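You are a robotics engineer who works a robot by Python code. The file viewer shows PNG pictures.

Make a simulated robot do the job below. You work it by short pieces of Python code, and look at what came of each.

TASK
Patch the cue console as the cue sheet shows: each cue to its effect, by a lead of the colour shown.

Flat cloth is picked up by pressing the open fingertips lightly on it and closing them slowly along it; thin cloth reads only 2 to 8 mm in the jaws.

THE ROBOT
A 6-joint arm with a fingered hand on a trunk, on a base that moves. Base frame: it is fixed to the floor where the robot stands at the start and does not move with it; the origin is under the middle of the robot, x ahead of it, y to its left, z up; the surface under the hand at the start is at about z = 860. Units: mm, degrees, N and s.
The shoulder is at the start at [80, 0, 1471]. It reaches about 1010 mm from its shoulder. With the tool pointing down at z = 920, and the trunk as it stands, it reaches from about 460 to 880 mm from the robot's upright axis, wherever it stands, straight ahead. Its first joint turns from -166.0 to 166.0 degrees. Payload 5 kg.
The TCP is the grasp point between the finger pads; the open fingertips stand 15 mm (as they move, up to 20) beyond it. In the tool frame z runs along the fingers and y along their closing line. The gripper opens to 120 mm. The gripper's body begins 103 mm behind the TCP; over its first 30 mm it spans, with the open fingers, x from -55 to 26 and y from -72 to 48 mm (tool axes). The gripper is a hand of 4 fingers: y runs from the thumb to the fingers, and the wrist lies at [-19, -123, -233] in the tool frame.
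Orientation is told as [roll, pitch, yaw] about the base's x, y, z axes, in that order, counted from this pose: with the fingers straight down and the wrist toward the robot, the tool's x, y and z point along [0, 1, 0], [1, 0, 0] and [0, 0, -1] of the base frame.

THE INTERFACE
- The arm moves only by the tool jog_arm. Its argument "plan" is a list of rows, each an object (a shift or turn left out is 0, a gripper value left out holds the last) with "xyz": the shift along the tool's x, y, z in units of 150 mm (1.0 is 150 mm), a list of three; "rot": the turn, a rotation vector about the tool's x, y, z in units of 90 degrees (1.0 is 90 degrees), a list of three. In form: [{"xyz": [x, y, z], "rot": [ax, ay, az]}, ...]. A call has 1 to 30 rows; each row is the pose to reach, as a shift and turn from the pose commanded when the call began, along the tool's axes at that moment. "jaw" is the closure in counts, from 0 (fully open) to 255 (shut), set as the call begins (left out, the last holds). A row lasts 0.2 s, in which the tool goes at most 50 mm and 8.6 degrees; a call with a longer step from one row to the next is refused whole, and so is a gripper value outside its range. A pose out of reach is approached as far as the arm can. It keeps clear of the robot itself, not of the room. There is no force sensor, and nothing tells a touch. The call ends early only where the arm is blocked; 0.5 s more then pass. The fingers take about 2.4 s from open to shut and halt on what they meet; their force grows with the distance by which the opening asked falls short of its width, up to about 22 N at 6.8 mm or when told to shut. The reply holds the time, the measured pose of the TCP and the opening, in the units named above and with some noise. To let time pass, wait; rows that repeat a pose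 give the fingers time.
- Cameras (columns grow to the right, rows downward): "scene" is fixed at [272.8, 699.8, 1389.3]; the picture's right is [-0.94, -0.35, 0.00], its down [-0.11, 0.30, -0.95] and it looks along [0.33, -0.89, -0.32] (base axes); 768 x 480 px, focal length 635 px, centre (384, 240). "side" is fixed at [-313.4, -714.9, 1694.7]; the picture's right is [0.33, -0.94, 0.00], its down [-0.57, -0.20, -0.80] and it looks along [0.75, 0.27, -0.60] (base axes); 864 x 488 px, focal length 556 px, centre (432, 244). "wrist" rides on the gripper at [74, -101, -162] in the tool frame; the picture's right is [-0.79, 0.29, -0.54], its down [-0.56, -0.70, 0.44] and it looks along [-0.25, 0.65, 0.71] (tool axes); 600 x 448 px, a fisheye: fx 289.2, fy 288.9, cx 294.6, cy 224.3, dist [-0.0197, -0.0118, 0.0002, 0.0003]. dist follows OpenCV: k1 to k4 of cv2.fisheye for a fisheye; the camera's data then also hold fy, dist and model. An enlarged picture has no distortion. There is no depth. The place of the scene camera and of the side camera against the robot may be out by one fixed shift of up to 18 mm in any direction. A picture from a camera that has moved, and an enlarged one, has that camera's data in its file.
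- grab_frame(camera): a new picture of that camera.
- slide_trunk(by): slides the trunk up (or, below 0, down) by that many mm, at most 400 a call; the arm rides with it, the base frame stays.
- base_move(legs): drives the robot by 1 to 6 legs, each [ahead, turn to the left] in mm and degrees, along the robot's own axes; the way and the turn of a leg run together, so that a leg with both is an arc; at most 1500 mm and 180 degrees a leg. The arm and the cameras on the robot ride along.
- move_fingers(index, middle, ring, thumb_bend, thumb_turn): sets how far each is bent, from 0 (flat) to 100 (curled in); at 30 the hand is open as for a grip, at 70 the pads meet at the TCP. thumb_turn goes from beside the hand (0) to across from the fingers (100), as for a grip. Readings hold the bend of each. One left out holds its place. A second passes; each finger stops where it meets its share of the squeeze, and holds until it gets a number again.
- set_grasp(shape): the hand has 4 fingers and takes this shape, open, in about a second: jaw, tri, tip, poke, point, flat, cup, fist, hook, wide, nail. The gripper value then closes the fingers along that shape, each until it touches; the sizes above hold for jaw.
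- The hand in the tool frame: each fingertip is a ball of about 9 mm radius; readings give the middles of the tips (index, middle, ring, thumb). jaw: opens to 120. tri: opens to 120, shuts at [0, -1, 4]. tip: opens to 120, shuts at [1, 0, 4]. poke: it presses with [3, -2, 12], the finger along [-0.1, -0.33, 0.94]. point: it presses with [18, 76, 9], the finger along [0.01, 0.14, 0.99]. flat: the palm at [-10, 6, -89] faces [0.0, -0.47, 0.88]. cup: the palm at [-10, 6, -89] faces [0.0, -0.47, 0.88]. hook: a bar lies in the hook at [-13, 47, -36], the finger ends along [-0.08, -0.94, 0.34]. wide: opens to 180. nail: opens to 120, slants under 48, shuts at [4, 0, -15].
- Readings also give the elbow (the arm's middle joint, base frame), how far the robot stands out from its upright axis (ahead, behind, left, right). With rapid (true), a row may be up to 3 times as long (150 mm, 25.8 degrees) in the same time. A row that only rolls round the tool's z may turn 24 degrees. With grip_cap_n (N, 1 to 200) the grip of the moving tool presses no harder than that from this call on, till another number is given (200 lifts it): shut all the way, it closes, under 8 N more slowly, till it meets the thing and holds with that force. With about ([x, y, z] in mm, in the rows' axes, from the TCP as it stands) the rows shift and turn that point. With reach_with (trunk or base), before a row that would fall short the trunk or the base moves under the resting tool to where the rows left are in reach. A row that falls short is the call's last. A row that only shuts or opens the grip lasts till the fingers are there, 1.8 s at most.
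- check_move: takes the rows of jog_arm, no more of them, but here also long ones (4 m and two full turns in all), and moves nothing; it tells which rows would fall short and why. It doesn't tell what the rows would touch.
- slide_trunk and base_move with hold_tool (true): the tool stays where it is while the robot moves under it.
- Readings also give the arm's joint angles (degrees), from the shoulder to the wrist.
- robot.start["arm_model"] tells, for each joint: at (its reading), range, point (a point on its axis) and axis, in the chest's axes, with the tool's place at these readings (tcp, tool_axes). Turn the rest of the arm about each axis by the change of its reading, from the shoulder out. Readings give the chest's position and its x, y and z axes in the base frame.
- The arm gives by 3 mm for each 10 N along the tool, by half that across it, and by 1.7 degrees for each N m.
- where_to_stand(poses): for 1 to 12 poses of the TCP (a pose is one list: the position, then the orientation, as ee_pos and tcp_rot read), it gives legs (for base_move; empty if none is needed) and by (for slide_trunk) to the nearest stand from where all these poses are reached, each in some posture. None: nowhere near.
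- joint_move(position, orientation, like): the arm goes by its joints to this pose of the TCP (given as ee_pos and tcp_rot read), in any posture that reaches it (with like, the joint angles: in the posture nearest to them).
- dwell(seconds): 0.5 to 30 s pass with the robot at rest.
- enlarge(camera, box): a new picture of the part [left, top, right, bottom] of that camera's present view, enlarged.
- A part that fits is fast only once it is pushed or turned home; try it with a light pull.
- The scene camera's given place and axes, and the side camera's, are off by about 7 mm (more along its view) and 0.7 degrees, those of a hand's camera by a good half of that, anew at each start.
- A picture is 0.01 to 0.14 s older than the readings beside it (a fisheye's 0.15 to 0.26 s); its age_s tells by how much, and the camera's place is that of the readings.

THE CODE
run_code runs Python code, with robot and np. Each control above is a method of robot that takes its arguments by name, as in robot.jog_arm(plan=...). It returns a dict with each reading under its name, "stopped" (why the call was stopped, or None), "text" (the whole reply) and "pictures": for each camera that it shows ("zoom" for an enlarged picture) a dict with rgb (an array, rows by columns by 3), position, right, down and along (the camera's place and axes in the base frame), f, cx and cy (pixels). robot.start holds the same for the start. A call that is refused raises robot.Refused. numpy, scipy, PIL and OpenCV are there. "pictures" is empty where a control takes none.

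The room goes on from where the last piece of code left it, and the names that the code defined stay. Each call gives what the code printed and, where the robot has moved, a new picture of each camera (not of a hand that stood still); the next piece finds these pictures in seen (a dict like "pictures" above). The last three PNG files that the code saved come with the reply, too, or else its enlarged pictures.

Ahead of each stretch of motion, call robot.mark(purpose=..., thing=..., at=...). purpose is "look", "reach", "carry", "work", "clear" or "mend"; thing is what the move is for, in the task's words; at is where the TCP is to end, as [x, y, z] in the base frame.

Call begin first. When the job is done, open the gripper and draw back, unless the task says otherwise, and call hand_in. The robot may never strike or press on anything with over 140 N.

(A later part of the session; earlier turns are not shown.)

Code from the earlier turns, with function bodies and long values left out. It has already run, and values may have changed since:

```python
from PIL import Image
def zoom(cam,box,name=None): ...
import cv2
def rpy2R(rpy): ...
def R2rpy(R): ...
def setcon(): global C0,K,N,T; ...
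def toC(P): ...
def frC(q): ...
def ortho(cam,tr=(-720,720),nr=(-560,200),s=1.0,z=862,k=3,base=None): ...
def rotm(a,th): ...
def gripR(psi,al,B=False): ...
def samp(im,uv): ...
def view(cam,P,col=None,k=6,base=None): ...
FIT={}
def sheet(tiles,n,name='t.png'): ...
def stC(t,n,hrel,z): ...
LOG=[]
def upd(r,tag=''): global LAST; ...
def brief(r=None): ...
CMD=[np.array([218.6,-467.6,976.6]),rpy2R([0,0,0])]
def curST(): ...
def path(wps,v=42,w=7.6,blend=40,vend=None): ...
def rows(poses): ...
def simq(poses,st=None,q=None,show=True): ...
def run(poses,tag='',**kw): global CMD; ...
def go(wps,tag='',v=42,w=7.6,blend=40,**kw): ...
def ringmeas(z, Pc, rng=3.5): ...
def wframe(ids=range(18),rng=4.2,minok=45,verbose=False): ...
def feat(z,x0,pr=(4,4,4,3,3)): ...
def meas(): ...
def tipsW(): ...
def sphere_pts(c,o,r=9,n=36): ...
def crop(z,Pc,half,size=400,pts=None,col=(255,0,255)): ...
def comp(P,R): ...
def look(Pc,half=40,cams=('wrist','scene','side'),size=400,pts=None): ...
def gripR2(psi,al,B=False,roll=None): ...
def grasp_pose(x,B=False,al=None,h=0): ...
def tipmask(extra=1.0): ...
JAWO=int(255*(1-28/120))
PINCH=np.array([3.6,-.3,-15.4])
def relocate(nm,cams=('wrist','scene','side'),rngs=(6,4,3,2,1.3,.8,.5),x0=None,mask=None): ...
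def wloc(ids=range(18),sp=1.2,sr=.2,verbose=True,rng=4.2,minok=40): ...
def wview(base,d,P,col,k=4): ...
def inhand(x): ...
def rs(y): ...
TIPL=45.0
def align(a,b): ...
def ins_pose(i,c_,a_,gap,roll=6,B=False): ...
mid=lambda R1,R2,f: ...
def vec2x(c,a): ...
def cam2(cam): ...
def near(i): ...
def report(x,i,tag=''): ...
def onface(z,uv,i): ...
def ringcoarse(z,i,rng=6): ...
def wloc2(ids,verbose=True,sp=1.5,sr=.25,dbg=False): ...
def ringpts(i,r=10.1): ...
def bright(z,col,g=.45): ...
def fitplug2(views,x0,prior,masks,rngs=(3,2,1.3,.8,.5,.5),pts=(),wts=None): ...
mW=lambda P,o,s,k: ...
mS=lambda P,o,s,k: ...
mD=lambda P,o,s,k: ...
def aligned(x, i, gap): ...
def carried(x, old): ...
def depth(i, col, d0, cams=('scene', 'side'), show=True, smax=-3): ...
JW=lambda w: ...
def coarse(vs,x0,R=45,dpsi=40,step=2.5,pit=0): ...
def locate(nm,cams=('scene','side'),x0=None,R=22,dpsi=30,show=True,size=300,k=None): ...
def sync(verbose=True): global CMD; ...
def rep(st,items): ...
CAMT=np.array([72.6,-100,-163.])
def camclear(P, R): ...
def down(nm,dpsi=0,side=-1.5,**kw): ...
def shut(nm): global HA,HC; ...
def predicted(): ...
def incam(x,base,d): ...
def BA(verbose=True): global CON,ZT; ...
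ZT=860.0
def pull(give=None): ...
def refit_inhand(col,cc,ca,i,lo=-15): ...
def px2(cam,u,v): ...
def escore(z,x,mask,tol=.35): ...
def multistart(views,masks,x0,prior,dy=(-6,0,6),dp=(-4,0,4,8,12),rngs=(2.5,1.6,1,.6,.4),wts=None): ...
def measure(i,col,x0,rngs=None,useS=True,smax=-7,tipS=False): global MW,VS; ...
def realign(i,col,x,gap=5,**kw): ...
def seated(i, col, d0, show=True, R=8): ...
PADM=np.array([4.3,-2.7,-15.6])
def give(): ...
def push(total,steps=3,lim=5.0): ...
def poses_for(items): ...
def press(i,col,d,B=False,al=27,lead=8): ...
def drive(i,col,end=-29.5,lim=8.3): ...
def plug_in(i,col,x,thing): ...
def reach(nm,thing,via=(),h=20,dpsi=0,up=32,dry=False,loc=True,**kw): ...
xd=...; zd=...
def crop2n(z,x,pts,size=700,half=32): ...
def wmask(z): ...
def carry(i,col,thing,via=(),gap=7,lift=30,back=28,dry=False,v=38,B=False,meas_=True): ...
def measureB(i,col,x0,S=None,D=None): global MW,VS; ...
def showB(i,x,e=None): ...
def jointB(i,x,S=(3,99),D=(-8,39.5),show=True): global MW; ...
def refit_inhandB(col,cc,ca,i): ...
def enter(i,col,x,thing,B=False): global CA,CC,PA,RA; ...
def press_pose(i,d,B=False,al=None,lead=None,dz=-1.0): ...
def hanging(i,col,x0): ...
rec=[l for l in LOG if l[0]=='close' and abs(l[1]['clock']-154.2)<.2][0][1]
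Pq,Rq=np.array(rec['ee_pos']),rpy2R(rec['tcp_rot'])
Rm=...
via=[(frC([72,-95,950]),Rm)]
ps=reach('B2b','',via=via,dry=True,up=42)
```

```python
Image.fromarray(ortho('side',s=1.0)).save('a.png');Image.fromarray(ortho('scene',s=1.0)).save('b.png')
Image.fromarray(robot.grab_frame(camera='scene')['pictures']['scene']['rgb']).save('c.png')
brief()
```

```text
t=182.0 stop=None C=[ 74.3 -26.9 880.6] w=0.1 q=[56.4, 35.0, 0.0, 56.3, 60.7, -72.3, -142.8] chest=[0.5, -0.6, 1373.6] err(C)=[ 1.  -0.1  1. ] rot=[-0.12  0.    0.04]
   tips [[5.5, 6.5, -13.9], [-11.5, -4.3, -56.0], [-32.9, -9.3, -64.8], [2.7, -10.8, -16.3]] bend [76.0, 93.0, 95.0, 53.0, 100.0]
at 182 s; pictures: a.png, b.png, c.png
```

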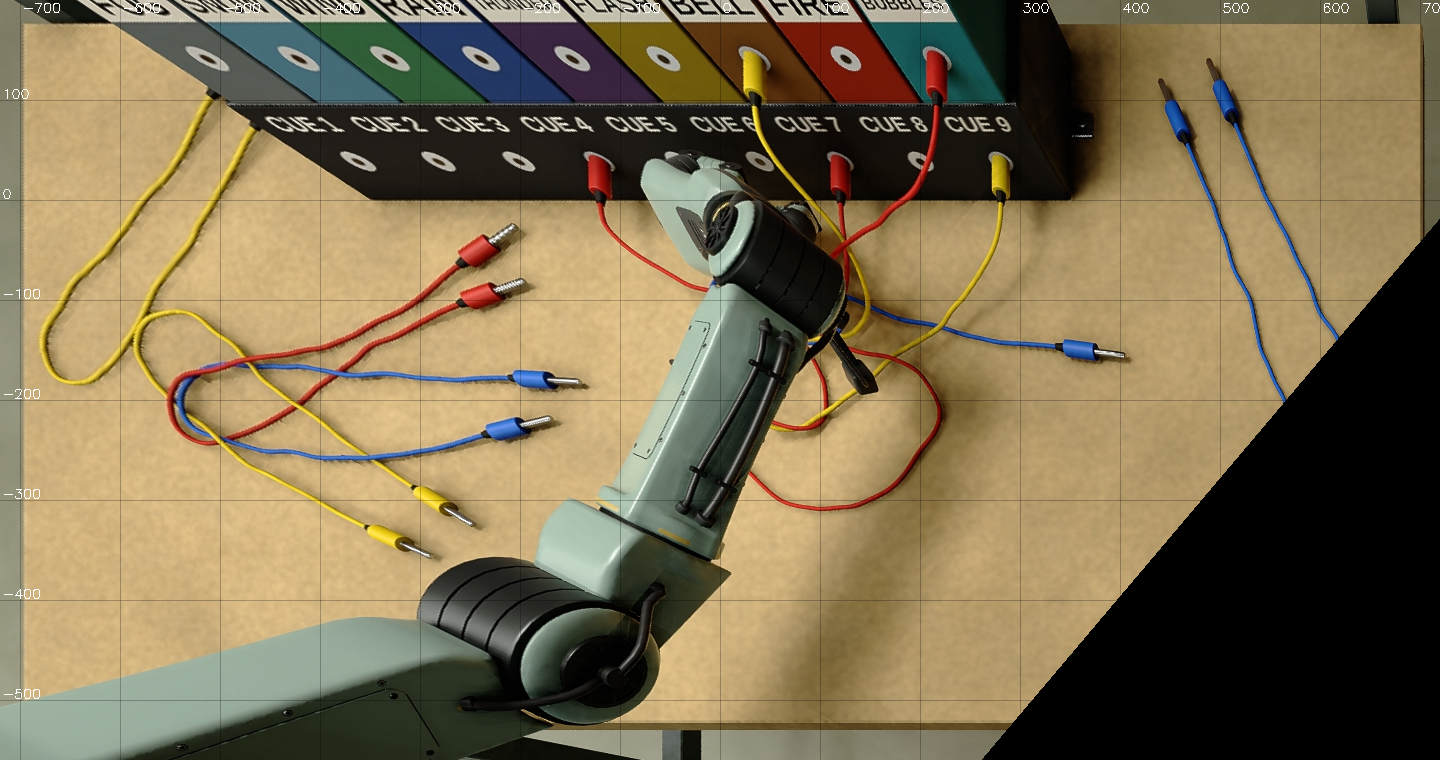

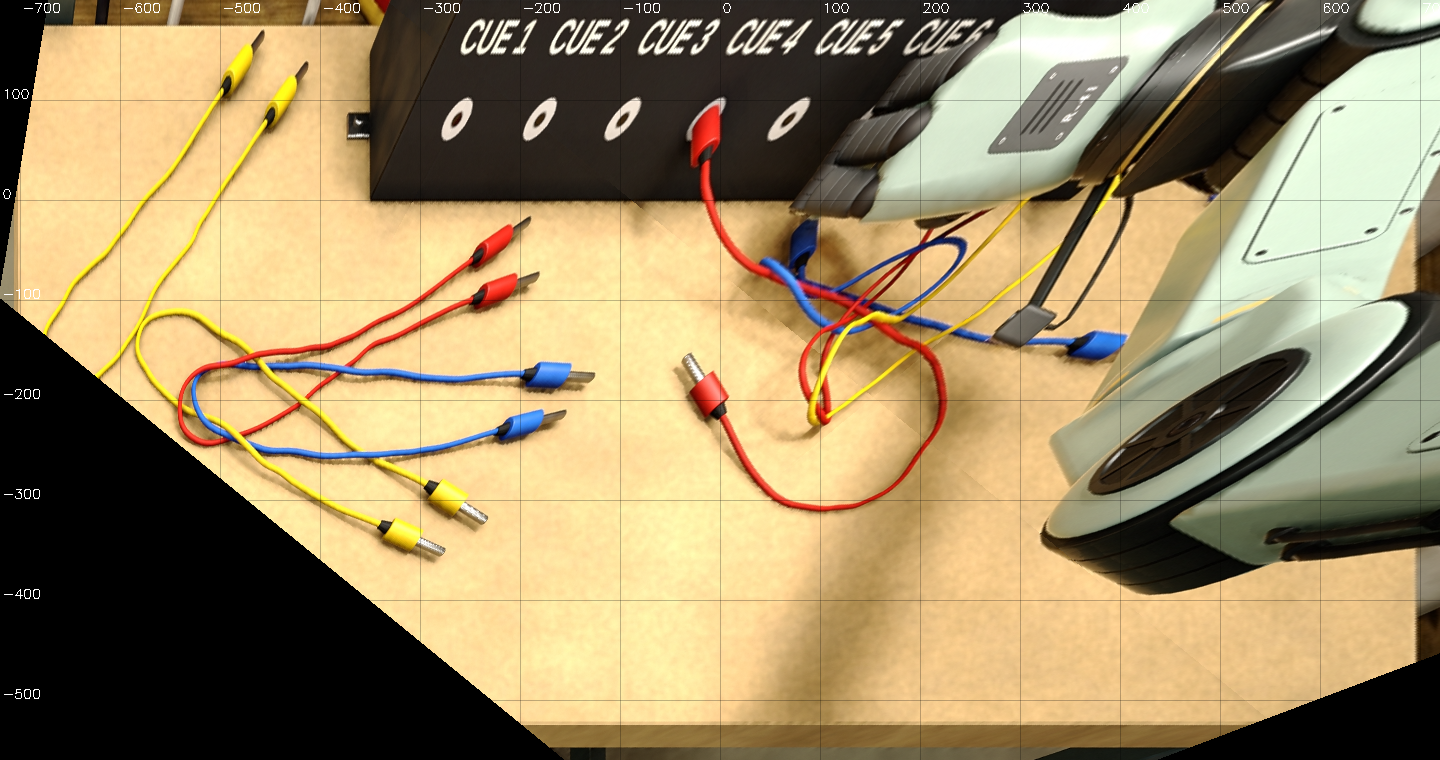

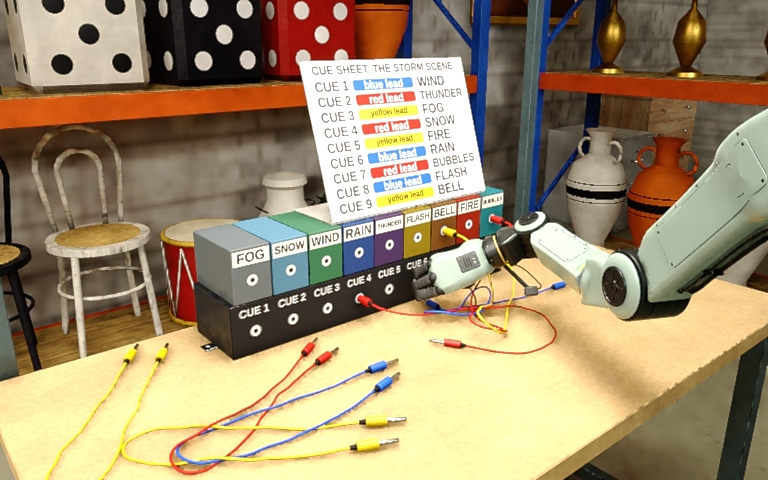

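```python
thing='first plug of the blue lead for cue 6'
tl=reach('B2b',thing,via=via,up=42)
tl+=look(FIT['B2b'][:3],70,cams=('scene','side'))
sheet(tl,3)
```

```text
rows 30 maxerr 0.0 qmin [  31.   15.   56.  -39.  -81. -143.] qmax [ 57.  35. 100.  61. -54. 104.] maxstep 11 elbow [ -37. -607.  991.]
cam 39.1 59.2
t=189.0 stop=None C=[ 75.7 -51.  877.3] w=27.8 q=[31.5, 31.1, 0.0, 70.8, -38.9, -79.9, 101.4] chest=[0.4, -0.5, 1373.6] err(C)=[0.8 0.5 1.4] rot=[ 0.04 -0.2   0.14]
   tips [[4.0, 22.3, -15.1], [-12.4, -5.7, -56.5], [-33.6, -8.4, -65.8], [2.8, -24.3, -15.7]] bend [71.0, 93.0, 95.0, 48.0, 100.0]
B2b ('wrist',) [ 75.26 -50.78 867.5 ] psi 4.2 score 1.03 n [61] moved 0.8
at 190 s; pictures: scene, wrist, side, t.png
```

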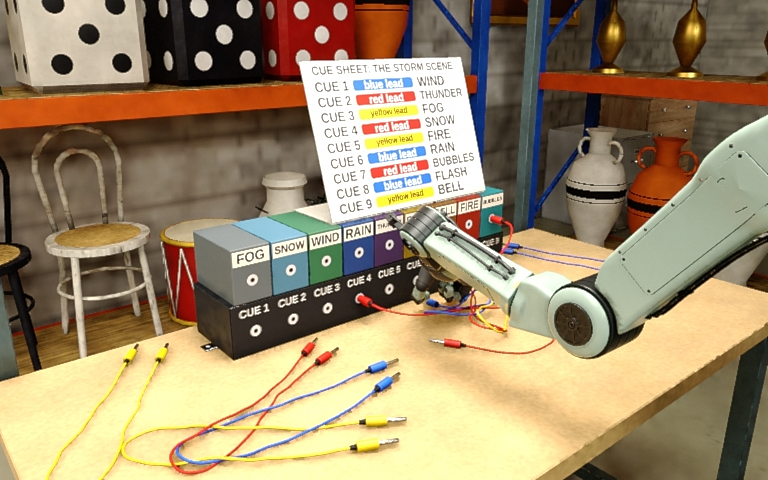

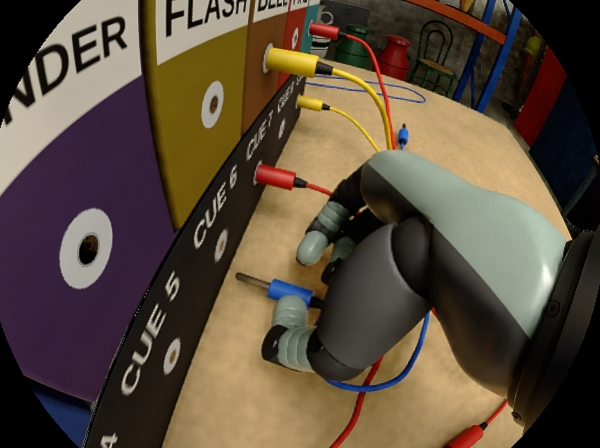

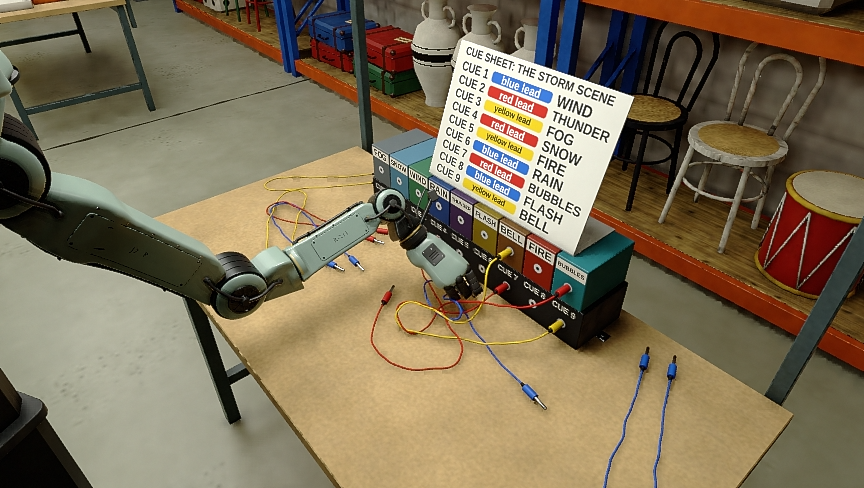

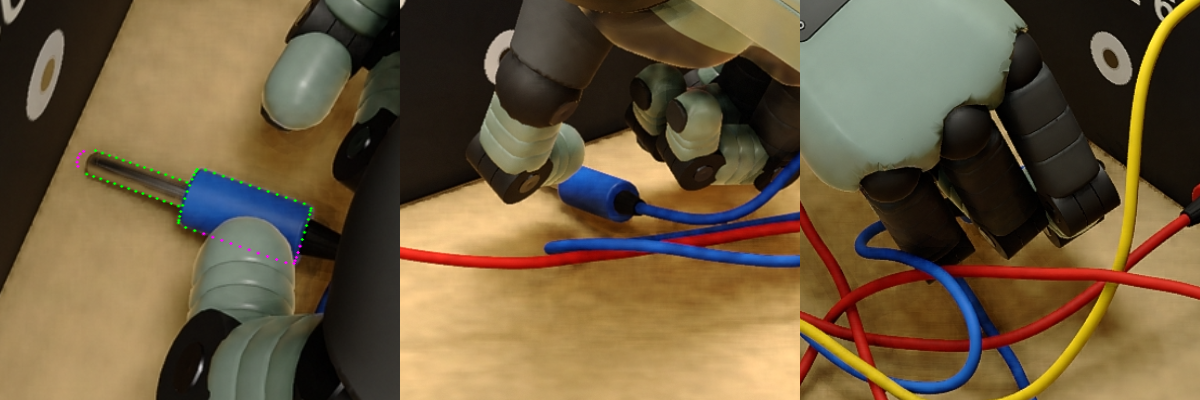

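```python
h=down('B2b');print(h)
if h<875.6:
    t=shut('B2b');sheet([t]+look(FIT['B2b'][:3],50,cams=('scene','side')),3)
else: sheet(look(FIT['B2b'][:3],70),3)
```

```text
rows 4 maxerr 0.0 qmin [ 31.  31.  68. -39. -79. 102.] qmax [ 31.  31.  71. -39. -77. 104.] maxstep 1 elbow [ -65. -507. 1043.]
t=190.8 stop=None C=[ 73.3 -52.1 856.1] w=27.8 q=[31.3, 30.8, 0.0, 67.8, -39.3, -77.5, 103.6] chest=[0.4, -0.5, 1373.6] err(C)=[-0.9 -0.8  0.2] rot=[ 0.02 -0.2   0.19]
   tips [[4.0, 22.3, -15.1], [-12.4, -5.7, -56.5], [-33.6, -8.4, -65.8], [2.8, -24.3, -15.7]] bend [71.0, 93.0, 95.0, 48.0, 100.0]
pads along,lat,z [[-4.7, 20.5, 871.3], [-6.0, -26.1, 871.4]]
871.4184426761645
t=192.6 stop=None C=[ 73.6 -51.7 856.5] w=7.8 q=[31.4, 30.8, 0.0, 67.8, -39.3, -77.5, 103.5] chest=[0.4, -0.5, 1373.6] err(C)=[-0.6 -0.4  0.6] rot=[ 0.02 -0.2   0.19]
   tips [[4.5, 10.3, -15.0], [-11.1, -5.0, -62.7], [-32.8, -8.1, -70.5], [3.5, -16.1, -17.0]] bend [74.0, 97.0, 98.0, 48.0, 100.0]
in hand [ 6.42 -0.45 -9.08] [ 0.89 -0.02  0.45] n 60
at 193 s; pictures: scene, wrist, side, t.png
```

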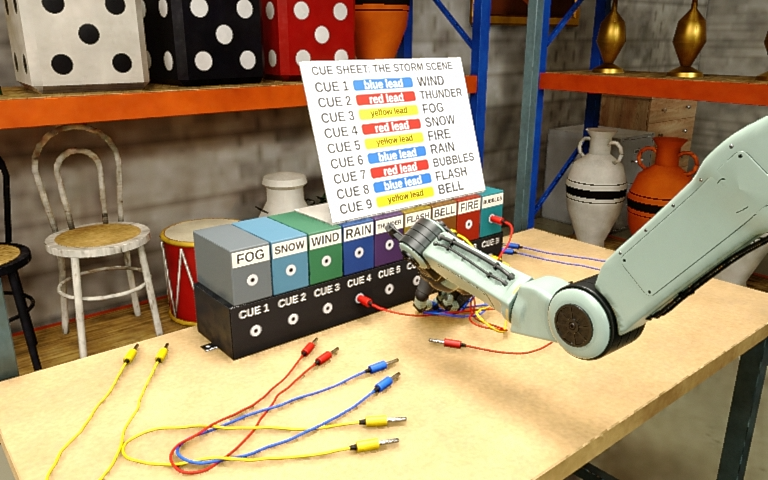

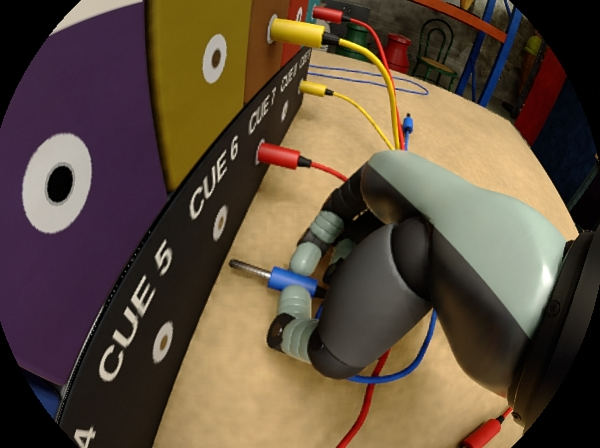

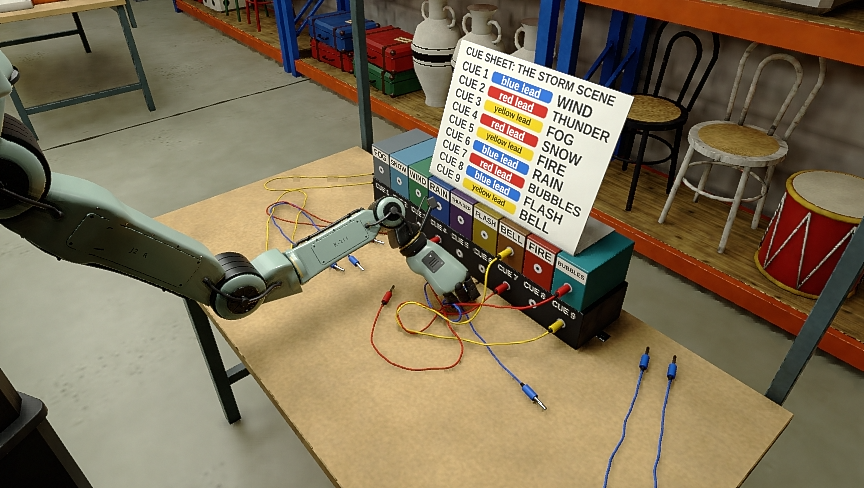

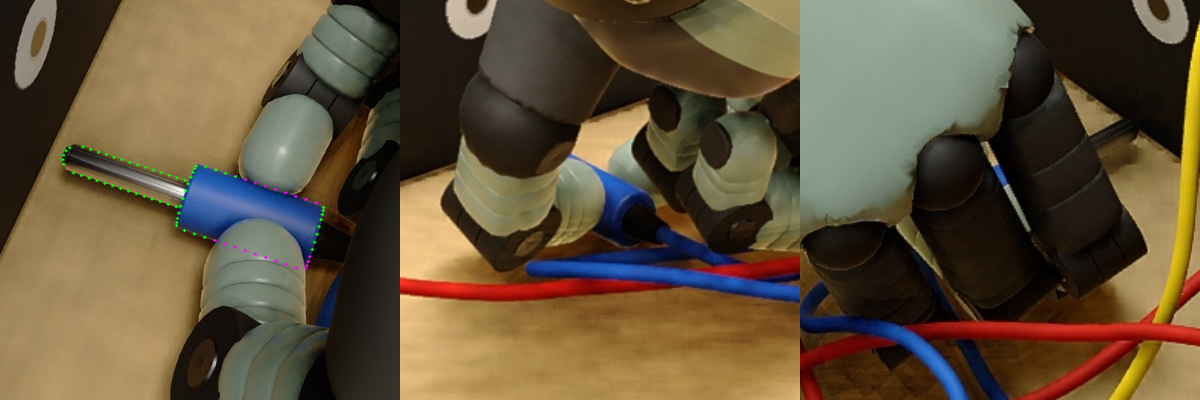

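```python
x=carry(5,'b',thing,lift=22,back=8)
```

```text
rows 6 maxerr 0.0 qmin [ 31.  29.  69. -39. -82.  95.] qmax [ 34.  34.  78. -31. -78. 103.] maxstep 6 elbow [ -55. -513. 1038.]
cam 35.3 51.5
t=194.1 stop=None C=[ 75.4 -53.1 894.3] w=7.4 q=[34.3, 30.6, 0.0, 76.8, -30.5, -82.3, 94.5] chest=[1.0, -0.7, 1373.6] err(C)=[-0.1  0.6  0.1] rot=[ 0.01 -0.21  0.21]
   tips [[4.3, 11.2, -14.0], [-11.0, -2.5, -69.3], [-34.8, -4.7, -78.2], [3.5, -16.1, -17.0]] bend [74.0, 100.0, 100.0, 48.0, 100.0]
wloc [4, 5, 6, 7, 13, 14, 15, 16] [-0.06 -0.16 -0.95 -0.06  0.12  0.03] rms 0.33
w 52 tip-socket t,n,z [-1.55 -7.08  1.26] yaw -0.1 pitch 0.9
w 51 tip-socket t,n,z [-1.56 -7.1   1.28] yaw -0.1 pitch 0.8
w 51 tip-socket t,n,z [-1.55 -7.08  1.25] yaw -0.2 pitch 1.0
w+s 50+9 tip-socket t,n,z [-1.64 -7.15  1.64] yaw 0.3 pitch 0.6
used tip-socket t,n,z [-1.61 -7.13  1.51] yaw 0.2 pitch 0.7
at 195 s; pictures: scene, wrist, side, t.png
```

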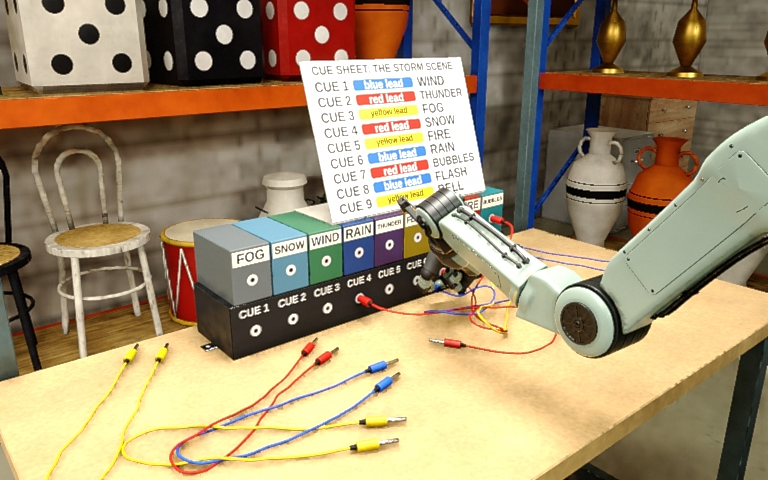

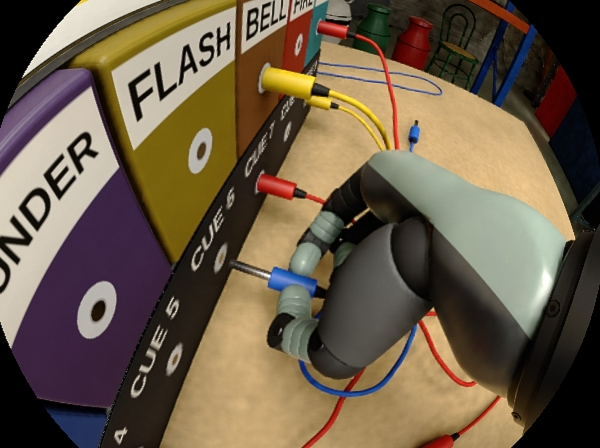

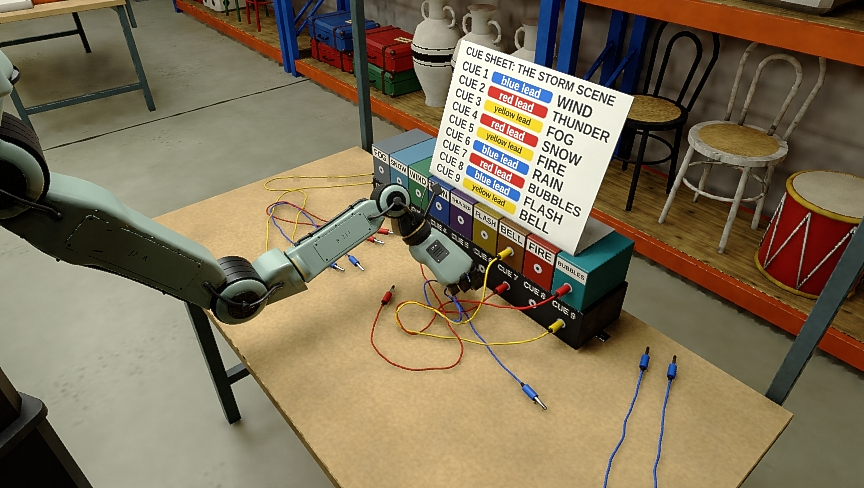

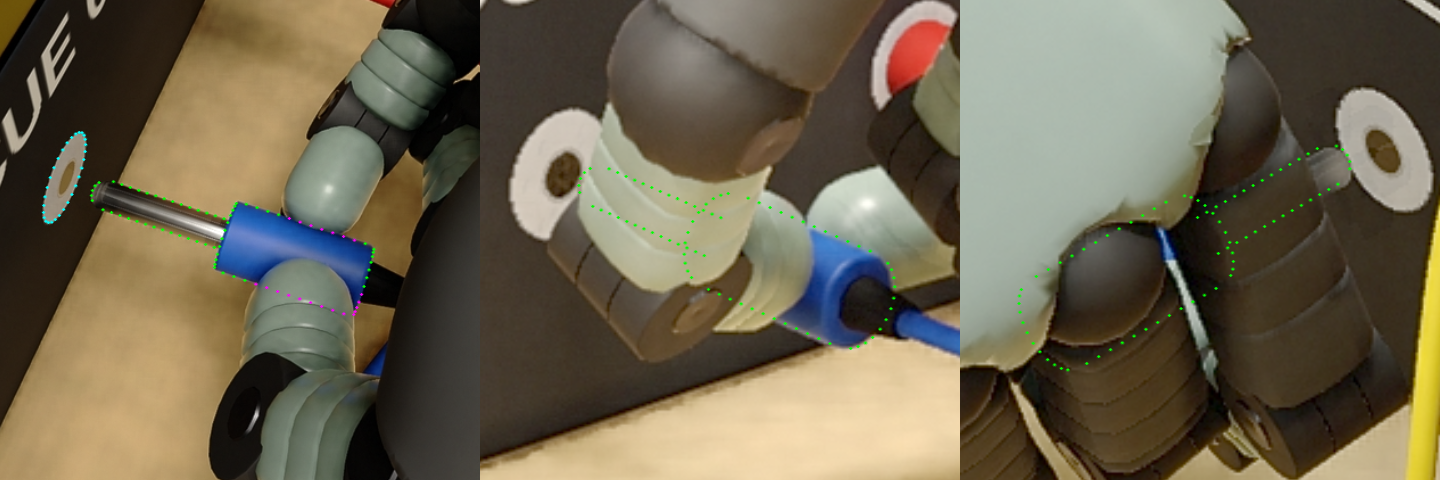

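```python
def feed(i,col,x,thing,B=False):
    d,ang,t=enter(i,col,x,thing,B);d=d+.7-max(0,give());print('depth about %.1f give %.1f ang %.1f'%(d,give(),ang))
    return d,ang,cv2.resize(t,(450,450))
def plug_in(i,col,x,thing):
    d,ang,t=feed(i,col,x,thing);tl=[t]
    if d>12.3 and ang<6:
        d=press(i,col,d);tl+=seated(i,col,d,show=False,R=4)[3]
    else: print('NOT PRESSED');tl+=look(K[i]-30*N,45,cams=('scene','side'),size=450)
    sheet(tl,3);return d
d,ang,t=feed(5,'b',x,thing)
sheet([t]+look(K[5]-30*N,45,cams=('scene','side'),size=450),3)
```

```text
t=196.6 stop=None C=[ 77.8 -31.6 893.6] w=7.4 q=[34.3, 34.4, 0.0, 70.0, -30.8, -80.4, 95.7] chest=[0.2, -0.4, 1373.6] err(C)=[ 0.5 -0.4  0.3] rot=[-0.06 -0.11  0.38]
   tips [[4.3, 11.2, -14.0], [-11.0, -2.5, -69.3], [-34.8, -4.7, -78.2], [2.0, -15.4, -17.3]] bend [74.0, 100.0, 100.0, 48.0, 100.0]
slip -1.3 (fit -1.1) ang 0.8 n 38
depth about 13.8 give 0.4 ang 0.8
at 197 s; pictures: scene, wrist, side, t.png
```

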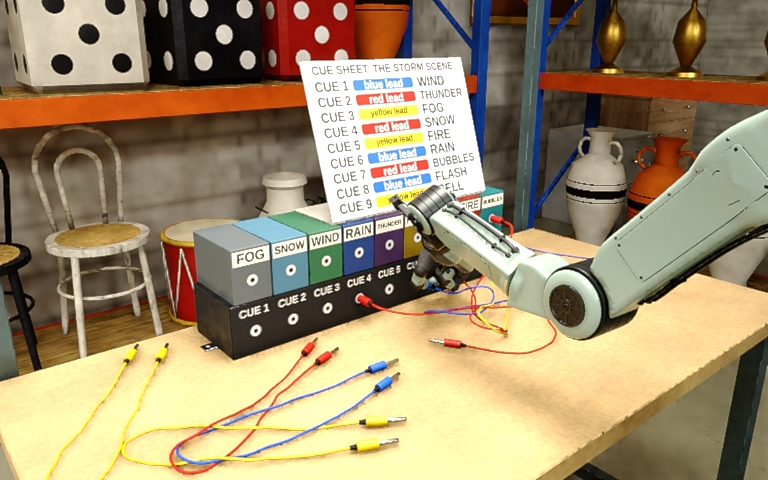

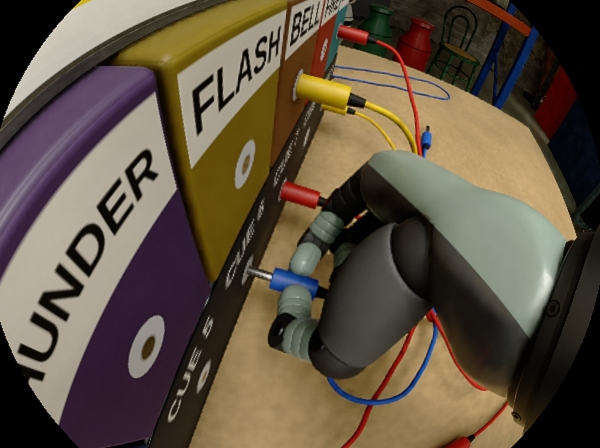

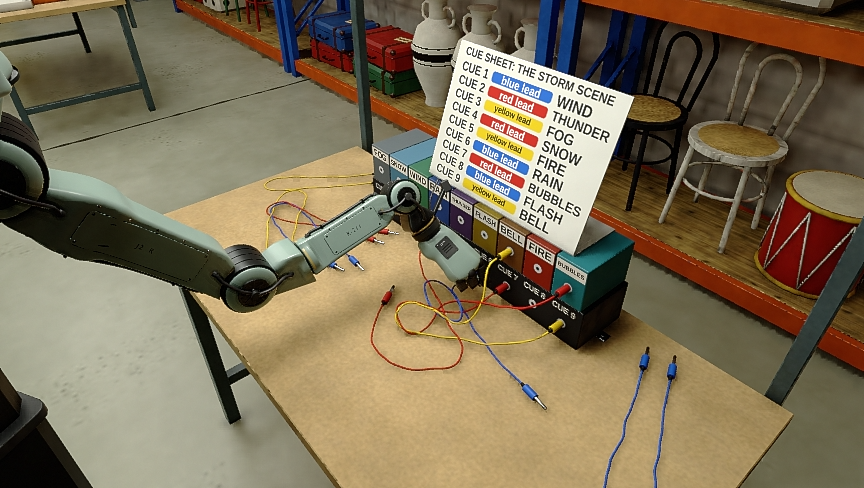

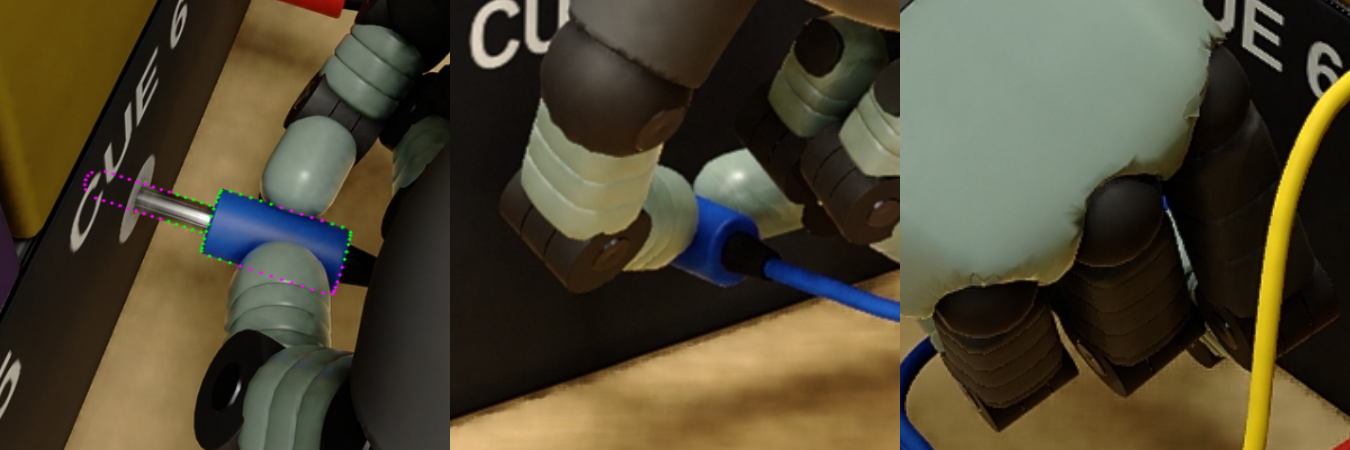

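```python
o=seated(5,'b',13,show=True,R=4)
for tag,r in LOG:
    if tag in('enter','behind'): print(tag,r['clock'],r['gripper_width'],r['fingertips'][0],r['fingertips'][3],(toC(r['ee_pos'])-toC(r['cmd'][0])).round(1))
```

```text
wloc [4, 5, 6, 13, 14, 15] [ 1.47 -0.35 -0.06 -0.05  0.08 -0.06] rms 0.36
depth 12.5  at the mouth t 1.01 z -1.73  yaw -0.1 pitch -1.2 n [43, 3]
pads rel socket t,n,z [[14.8, -35.7, 2.0], [-11.6, -38.6, 6.8]]
enter 28.0 7.1 [6.1, 11.2, -14.9] [2.7, -17.9, -16.6] [-0.1 -0.1  0.1]
behind 40.2 15.9 [5.2, 17.5, -13.8] [2.2, -17.7, -15.6] [-1.6  0.5  1.2]
enter 60.9 8.5 [5.3, 11.8, -14.7] [3.2, -17.0, -16.6] [ 0.2 -0.1 -0.8]
behind 66.0 16.4 [4.6, 17.9, -14.1] [3.3, -17.8, -17.0] [ 1.2 -0.6  0.2]
enter 81.8 8.4 [5.2, 11.8, -14.8] [2.6, -16.8, -16.3] [-0.4 -0.4 -1.1]
behind 84.0 16.4 [5.1, 16.6, -14.2] [3.3, -18.7, -16.5] [ 0.2 -0.  -0.8]
enter 106.3 6.1 [5.0, 9.2, -13.2] [2.7, -17.5, -15.7] [ 0.7 -1.5  0.4]
behind 107.8 16.9 [4.4, 18.2, -14.1] [2.5, -18.6, -15.2] [-0.1  0.1 -0. ]
enter 137.5 6.7 [5.2, 11.1, -13.7] [2.2, -15.3, -17.2] [ 0.7 -1.1  0.7]
behind 139.7 15.2 [3.9, 17.5, -14.4] [2.2, -17.2, -17.5] [ 1.2 -0.5 -0.4]
enter 161.1 6.2 [5.4, 10.9, -13.7] [3.1, -17.5, -16.1] [0.2 0.3 0.9]
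behind 163.3 15.8 [4.1, 17.7, -13.2] [3.2, -19.0, -16.5] [ 0.5 -1.1  1. ]
enter 196.6 7.4 [4.3, 11.2, -14.0] [2.0, -15.4, -17.3] [ 0.5 -0.4  0.3]
at 197 s; pictures: t.png
```

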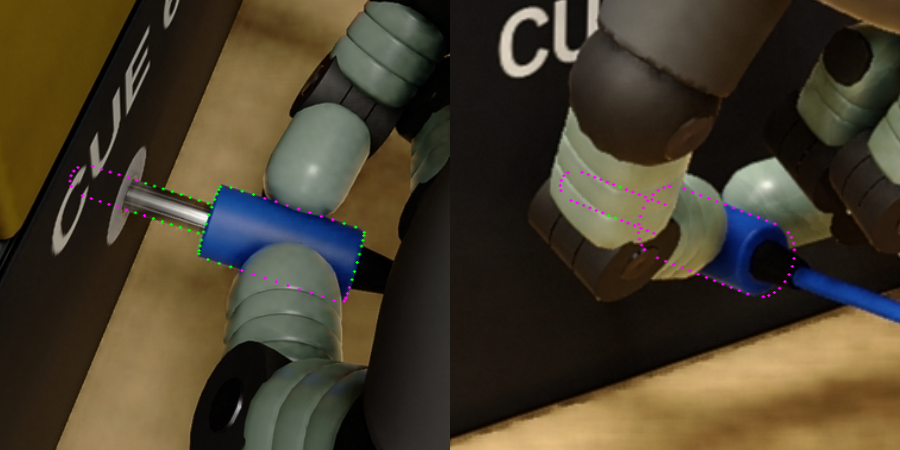

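```python
P,R=CMD
run([(P+N*1.2,R),(P+N*3.2,R)],'feed',jaw=255,grip_cap_n=9)
upd(robot.dwell(seconds=0.5))
slip,ang,t=refit_inhand('b',CC,CA,5);print(give())
o=seated(5,'b',14,show=True,R=4)
```

```text
t=197.2 stop=None C=[ 77.8 -29.5 895. ] w=6.1 q=[34.2, 35.0, 0.0, 69.1, -30.9, -80.1, 96.0] chest=[-0.6, 0.7, 1372.9] err(C)=[ 0.6 -1.5  1.7] rot=[-0.06 -0.11  0.38]
   tips [[4.3, 11.2, -14.0], [-11.0, -2.5, -69.3], [-34.8, -4.7, -78.2], [2.0, -15.4, -17.3]] bend [74.0, 100.0, 100.0, 48.0, 100.0]
slip -1.5 (fit -1.1) ang 0.8 n 35
1.4333498068328567
wloc [4, 5, 13, 14, 15] [-0.57 -0.98 -0.8   0.03  0.15  0.06] rms 0.27
depth 16.7  at the mouth t 0.34 z -0.88  yaw 0.3 pitch 0.6 n [38, 4]
pads rel socket t,n,z [[14.5, -31.6, 4.4], [-11.8, -34.4, 9.1]]
at 198 s; pictures: scene, wrist, side, t.png
```

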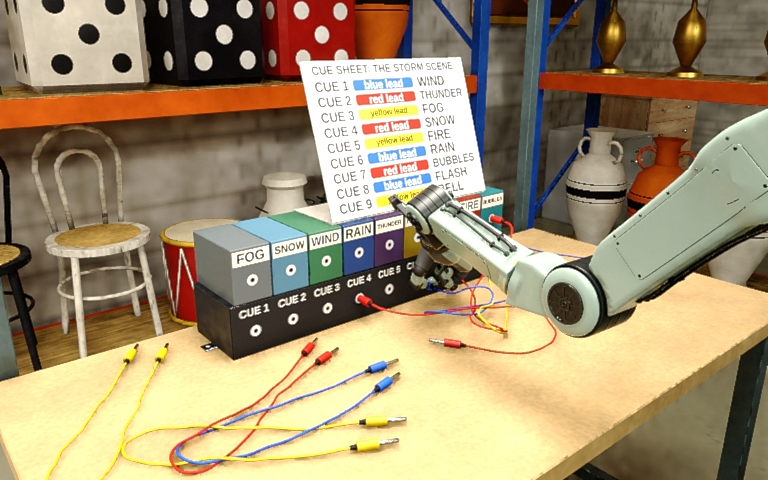

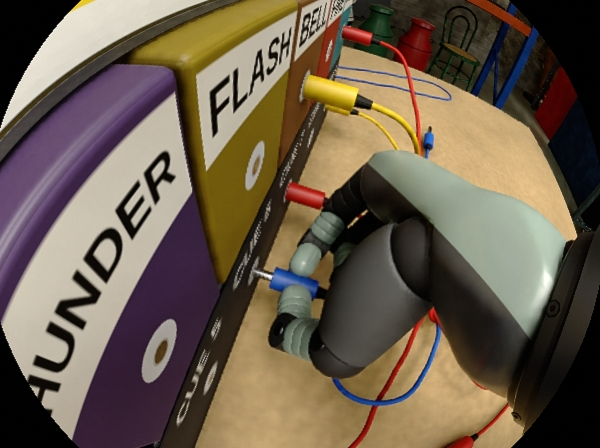

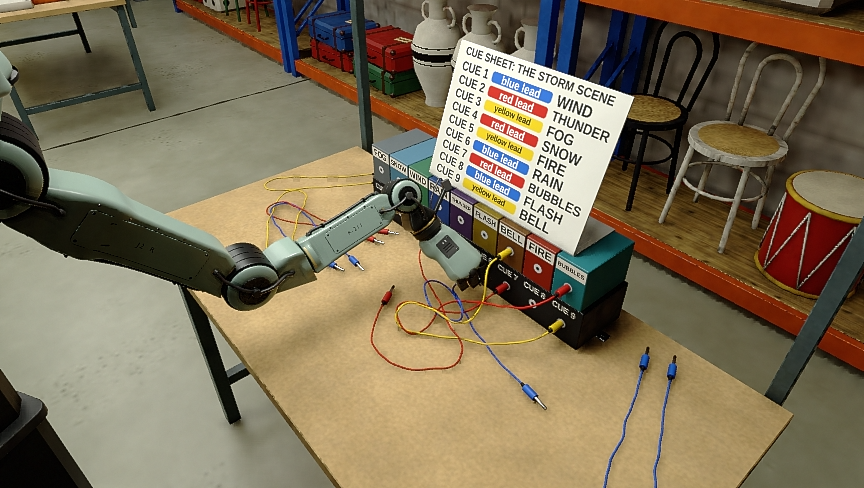

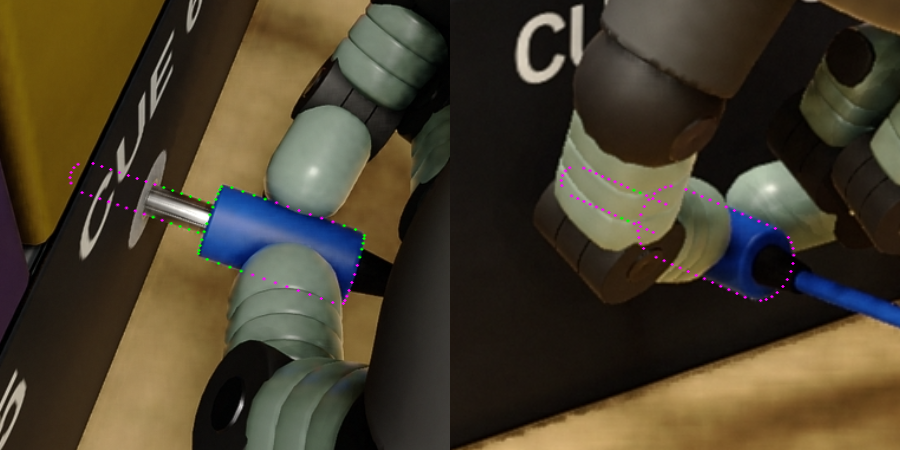

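```python
d=press(5,'b',16.5);print(d)
o=seated(5,'b',d,show=True,R=4)
```

```text
t=200.0 stop=None C=[ 79.5 -51.5 889. ] w=16.3 q=[31.1, 32.8, 0.0, 69.8, -40.3, -83.0, 104.1] chest=[-0.3, -0.3, 1373.2] err(C)=[0.1 0.1 0.6] rot=[-0.09 -0.2  -0.03]
   tips [[4.7, 17.0, -15.1], [-10.7, -5.3, -55.8], [-33.4, -7.6, -66.1], [3.1, -17.8, -16.5]] bend [73.0, 93.0, 95.0, 48.0, 100.0]
t=201.3 stop=None C=[ 79.6 -51.7 889. ] w=1.9 q=[31.1, 32.8, 0.0, 69.8, -40.3, -83.0, 104.0] chest=[-0.6, -0.3, 1373.2] err(C)=[ 0.2 -0.   0.6] rot=[-0.09 -0.2  -0.03]
   tips [[5.0, 9.2, -15.4], [-10.9, -5.1, -60.1], [-32.5, -8.0, -69.9], [2.0, -14.0, -16.1]] bend [75.0, 95.0, 97.0, 48.0, 100.0]
t=202.3 stop=None C=[ 79.1 -47.2 889.8] w=1.8 q=[31.1, 33.6, 0.0, 68.1, -40.4, -82.5, 104.5] chest=[-0.9, 0.3, 1373.0] err(C)=[-0.1 -3.9  1.9] rot=[-0.01 -0.3   0.01]
   tips [[6.3, 8.9, -14.5], [-10.4, -4.9, -64.3], [-33.0, -7.0, -72.8], [1.5, -13.6, -17.2]] bend [75.0, 98.0, 99.0, 48.0, 100.0]
t=203.3 stop=None C=[ 80.7 -40.3 889. ] w=3.2 q=[31.1, 34.7, 0.0, 66.0, -40.5, -81.7, 105.4] chest=[-1.2, 0.6, 1373.0] err(C)=[ 1.3 -5.3  2. ] rot=[-0.19 -0.1   0.14]
   tips [[6.4, 8.5, -15.1], [-10.4, -4.9, -64.3], [-33.0, -7.0, -72.8], [1.5, -13.6, -17.2]] bend [75.0, 98.0, 99.0, 48.0, 100.0]
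t=204.0 stop=None C=[ 80.1 -32.8 887.1] w=3.2 q=[31.0, 36.1, 0.0, 63.4, -40.7, -80.9, 106.2] chest=[-1.6, 1.2, 1372.7] err(C)=[ 1.6 -6.1  0.1] rot=[-0.19 -0.1   0.14]
   tips [[6.4, 8.5, -15.1], [-10.4, -4.9, -64.3], [-33.0, -7.0, -72.8], [1.5, -13.6, -17.2]] bend [75.0, 98.0, 99.0, 48.0, 100.0]
29.5
wloc [4, 5, 13, 14, 15] [-0.87  0.83 -0.3  -0.05  0.13 -0.03] rms 0.25
depth 29.7  at the mouth t 1.26 z -1.58  yaw -1.6 pitch 0.9 n [27, 0]
pads rel socket t,n,z [[11.1, -34.9, -2.2], [-11.5, -36.9, -2.5]]
at 205 s; pictures: scene, wrist, side, t.png
```

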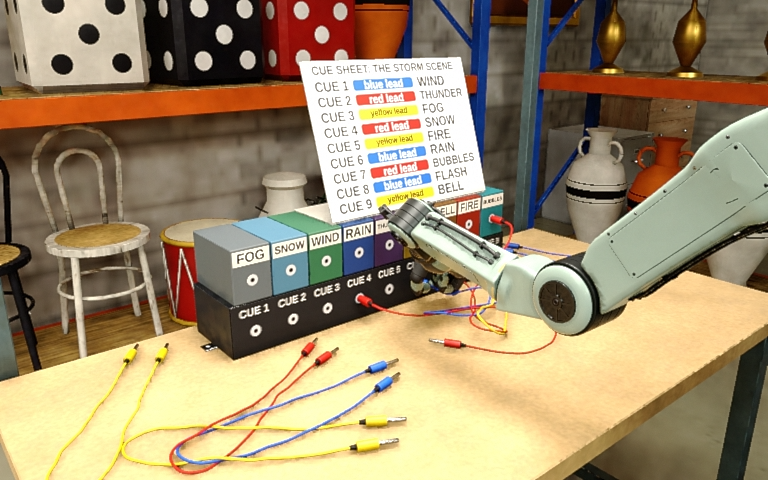

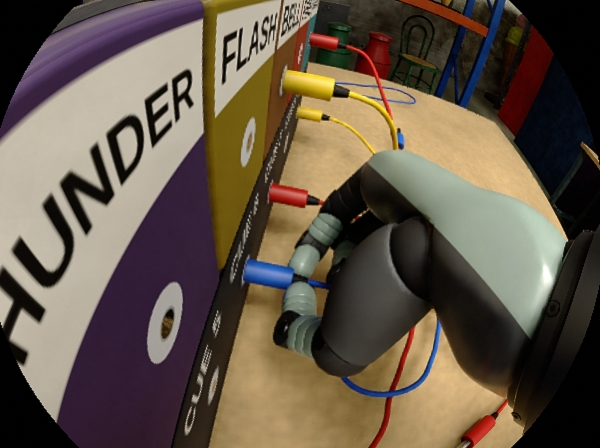

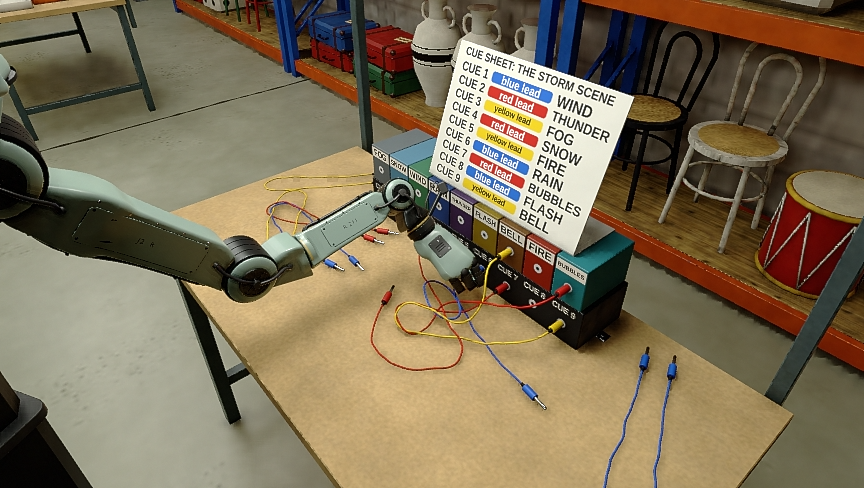

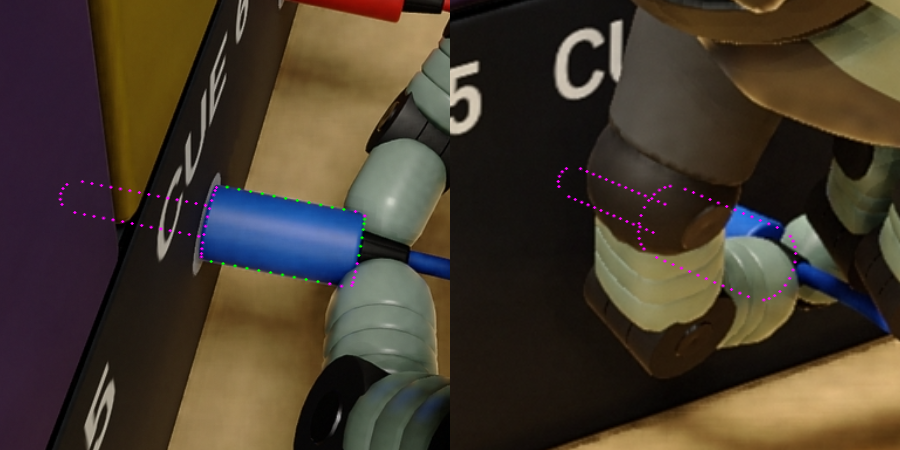

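```python
tl=locate('B2a',('side',),R=12,dpsi=12,show=False,size=400)
ALB=37
rep(curST(),['B2aB','#12','#13','#1','#0','#11','R1aB','R1bB','B1aB','B1bB'])
for tag,r in LOG:
    if tag=='down': 
        R=rpy2R(r['tcp_rot']);tw=np.array(r['ee_pos'])+np.array(r['fingertips'])@R.T;print(r['clock'],tw[[0,3],2].round(1),(toC(r['ee_pos'])-toC(r['cmd'][0])).round(1))
z=zoom('side',[330,220,610,420]);Image.fromarray(z['rgb']).save('a.png')
z=zoom('scene',[390,230,590,360]);Image.fromarray(z['rgb']).save('b.png')
sheet(tl,1)
```

```text
B2a ('side',) [ 363.38 -153.35  867.5 ] psi 97.9 score 1.42 n [73] moved 4.3
   B2aB: [62, 30, 70, -15, -52, -32] elbow [  53. -550. 1038.]
   #12: [39, 41, 75, 36, -89, -104] elbow [ -25. -457. 1091.]
   #13: [46, 43, 71, 39, -91, -110] elbow [  12. -453. 1104.]
   #1: [25, 37, 67, 31, -71, -100] elbow [ -97. -477. 1069.]
   #0: [18, 39, 63, 27, -66, -94] elbow [-132. -471. 1080.]
   #11: [32, 40, 77, 33, -86, -98] elbow [ -62. -458. 1086.]
   R1aB: [10, 27, 75, -22, -56, -23] elbow [-145. -543. 1028.]
   R1bB: [5, 25, 78, -36, -67, -4] elbow [-157. -563. 1020.]
   B1aB: [3, 19, 87, -46, -85, 13] elbow [-148. -598. 1001.]
   B1bB: [-1, 9, 102, -40, -79, 0] elbow [-121. -664.  976.]

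53.8 [869.1 871.7] [ 0.9  0.3 -0.7]
75.8 [870.1 871.4] [ 0.4 -1.4 -0.4]
95.6 [869.8 872.1] [0.7 0.7 0.2]
128.3 [871.8 871.1] [-0.1  0.4  0.4]
152.5 [872.3 874.4] [-0.7 -0.1  1.8]
190.8 [871.3 871.4] [-0.9 -0.8  0.2]
at 205 s; pictures: a.png, b.png, t.png
```

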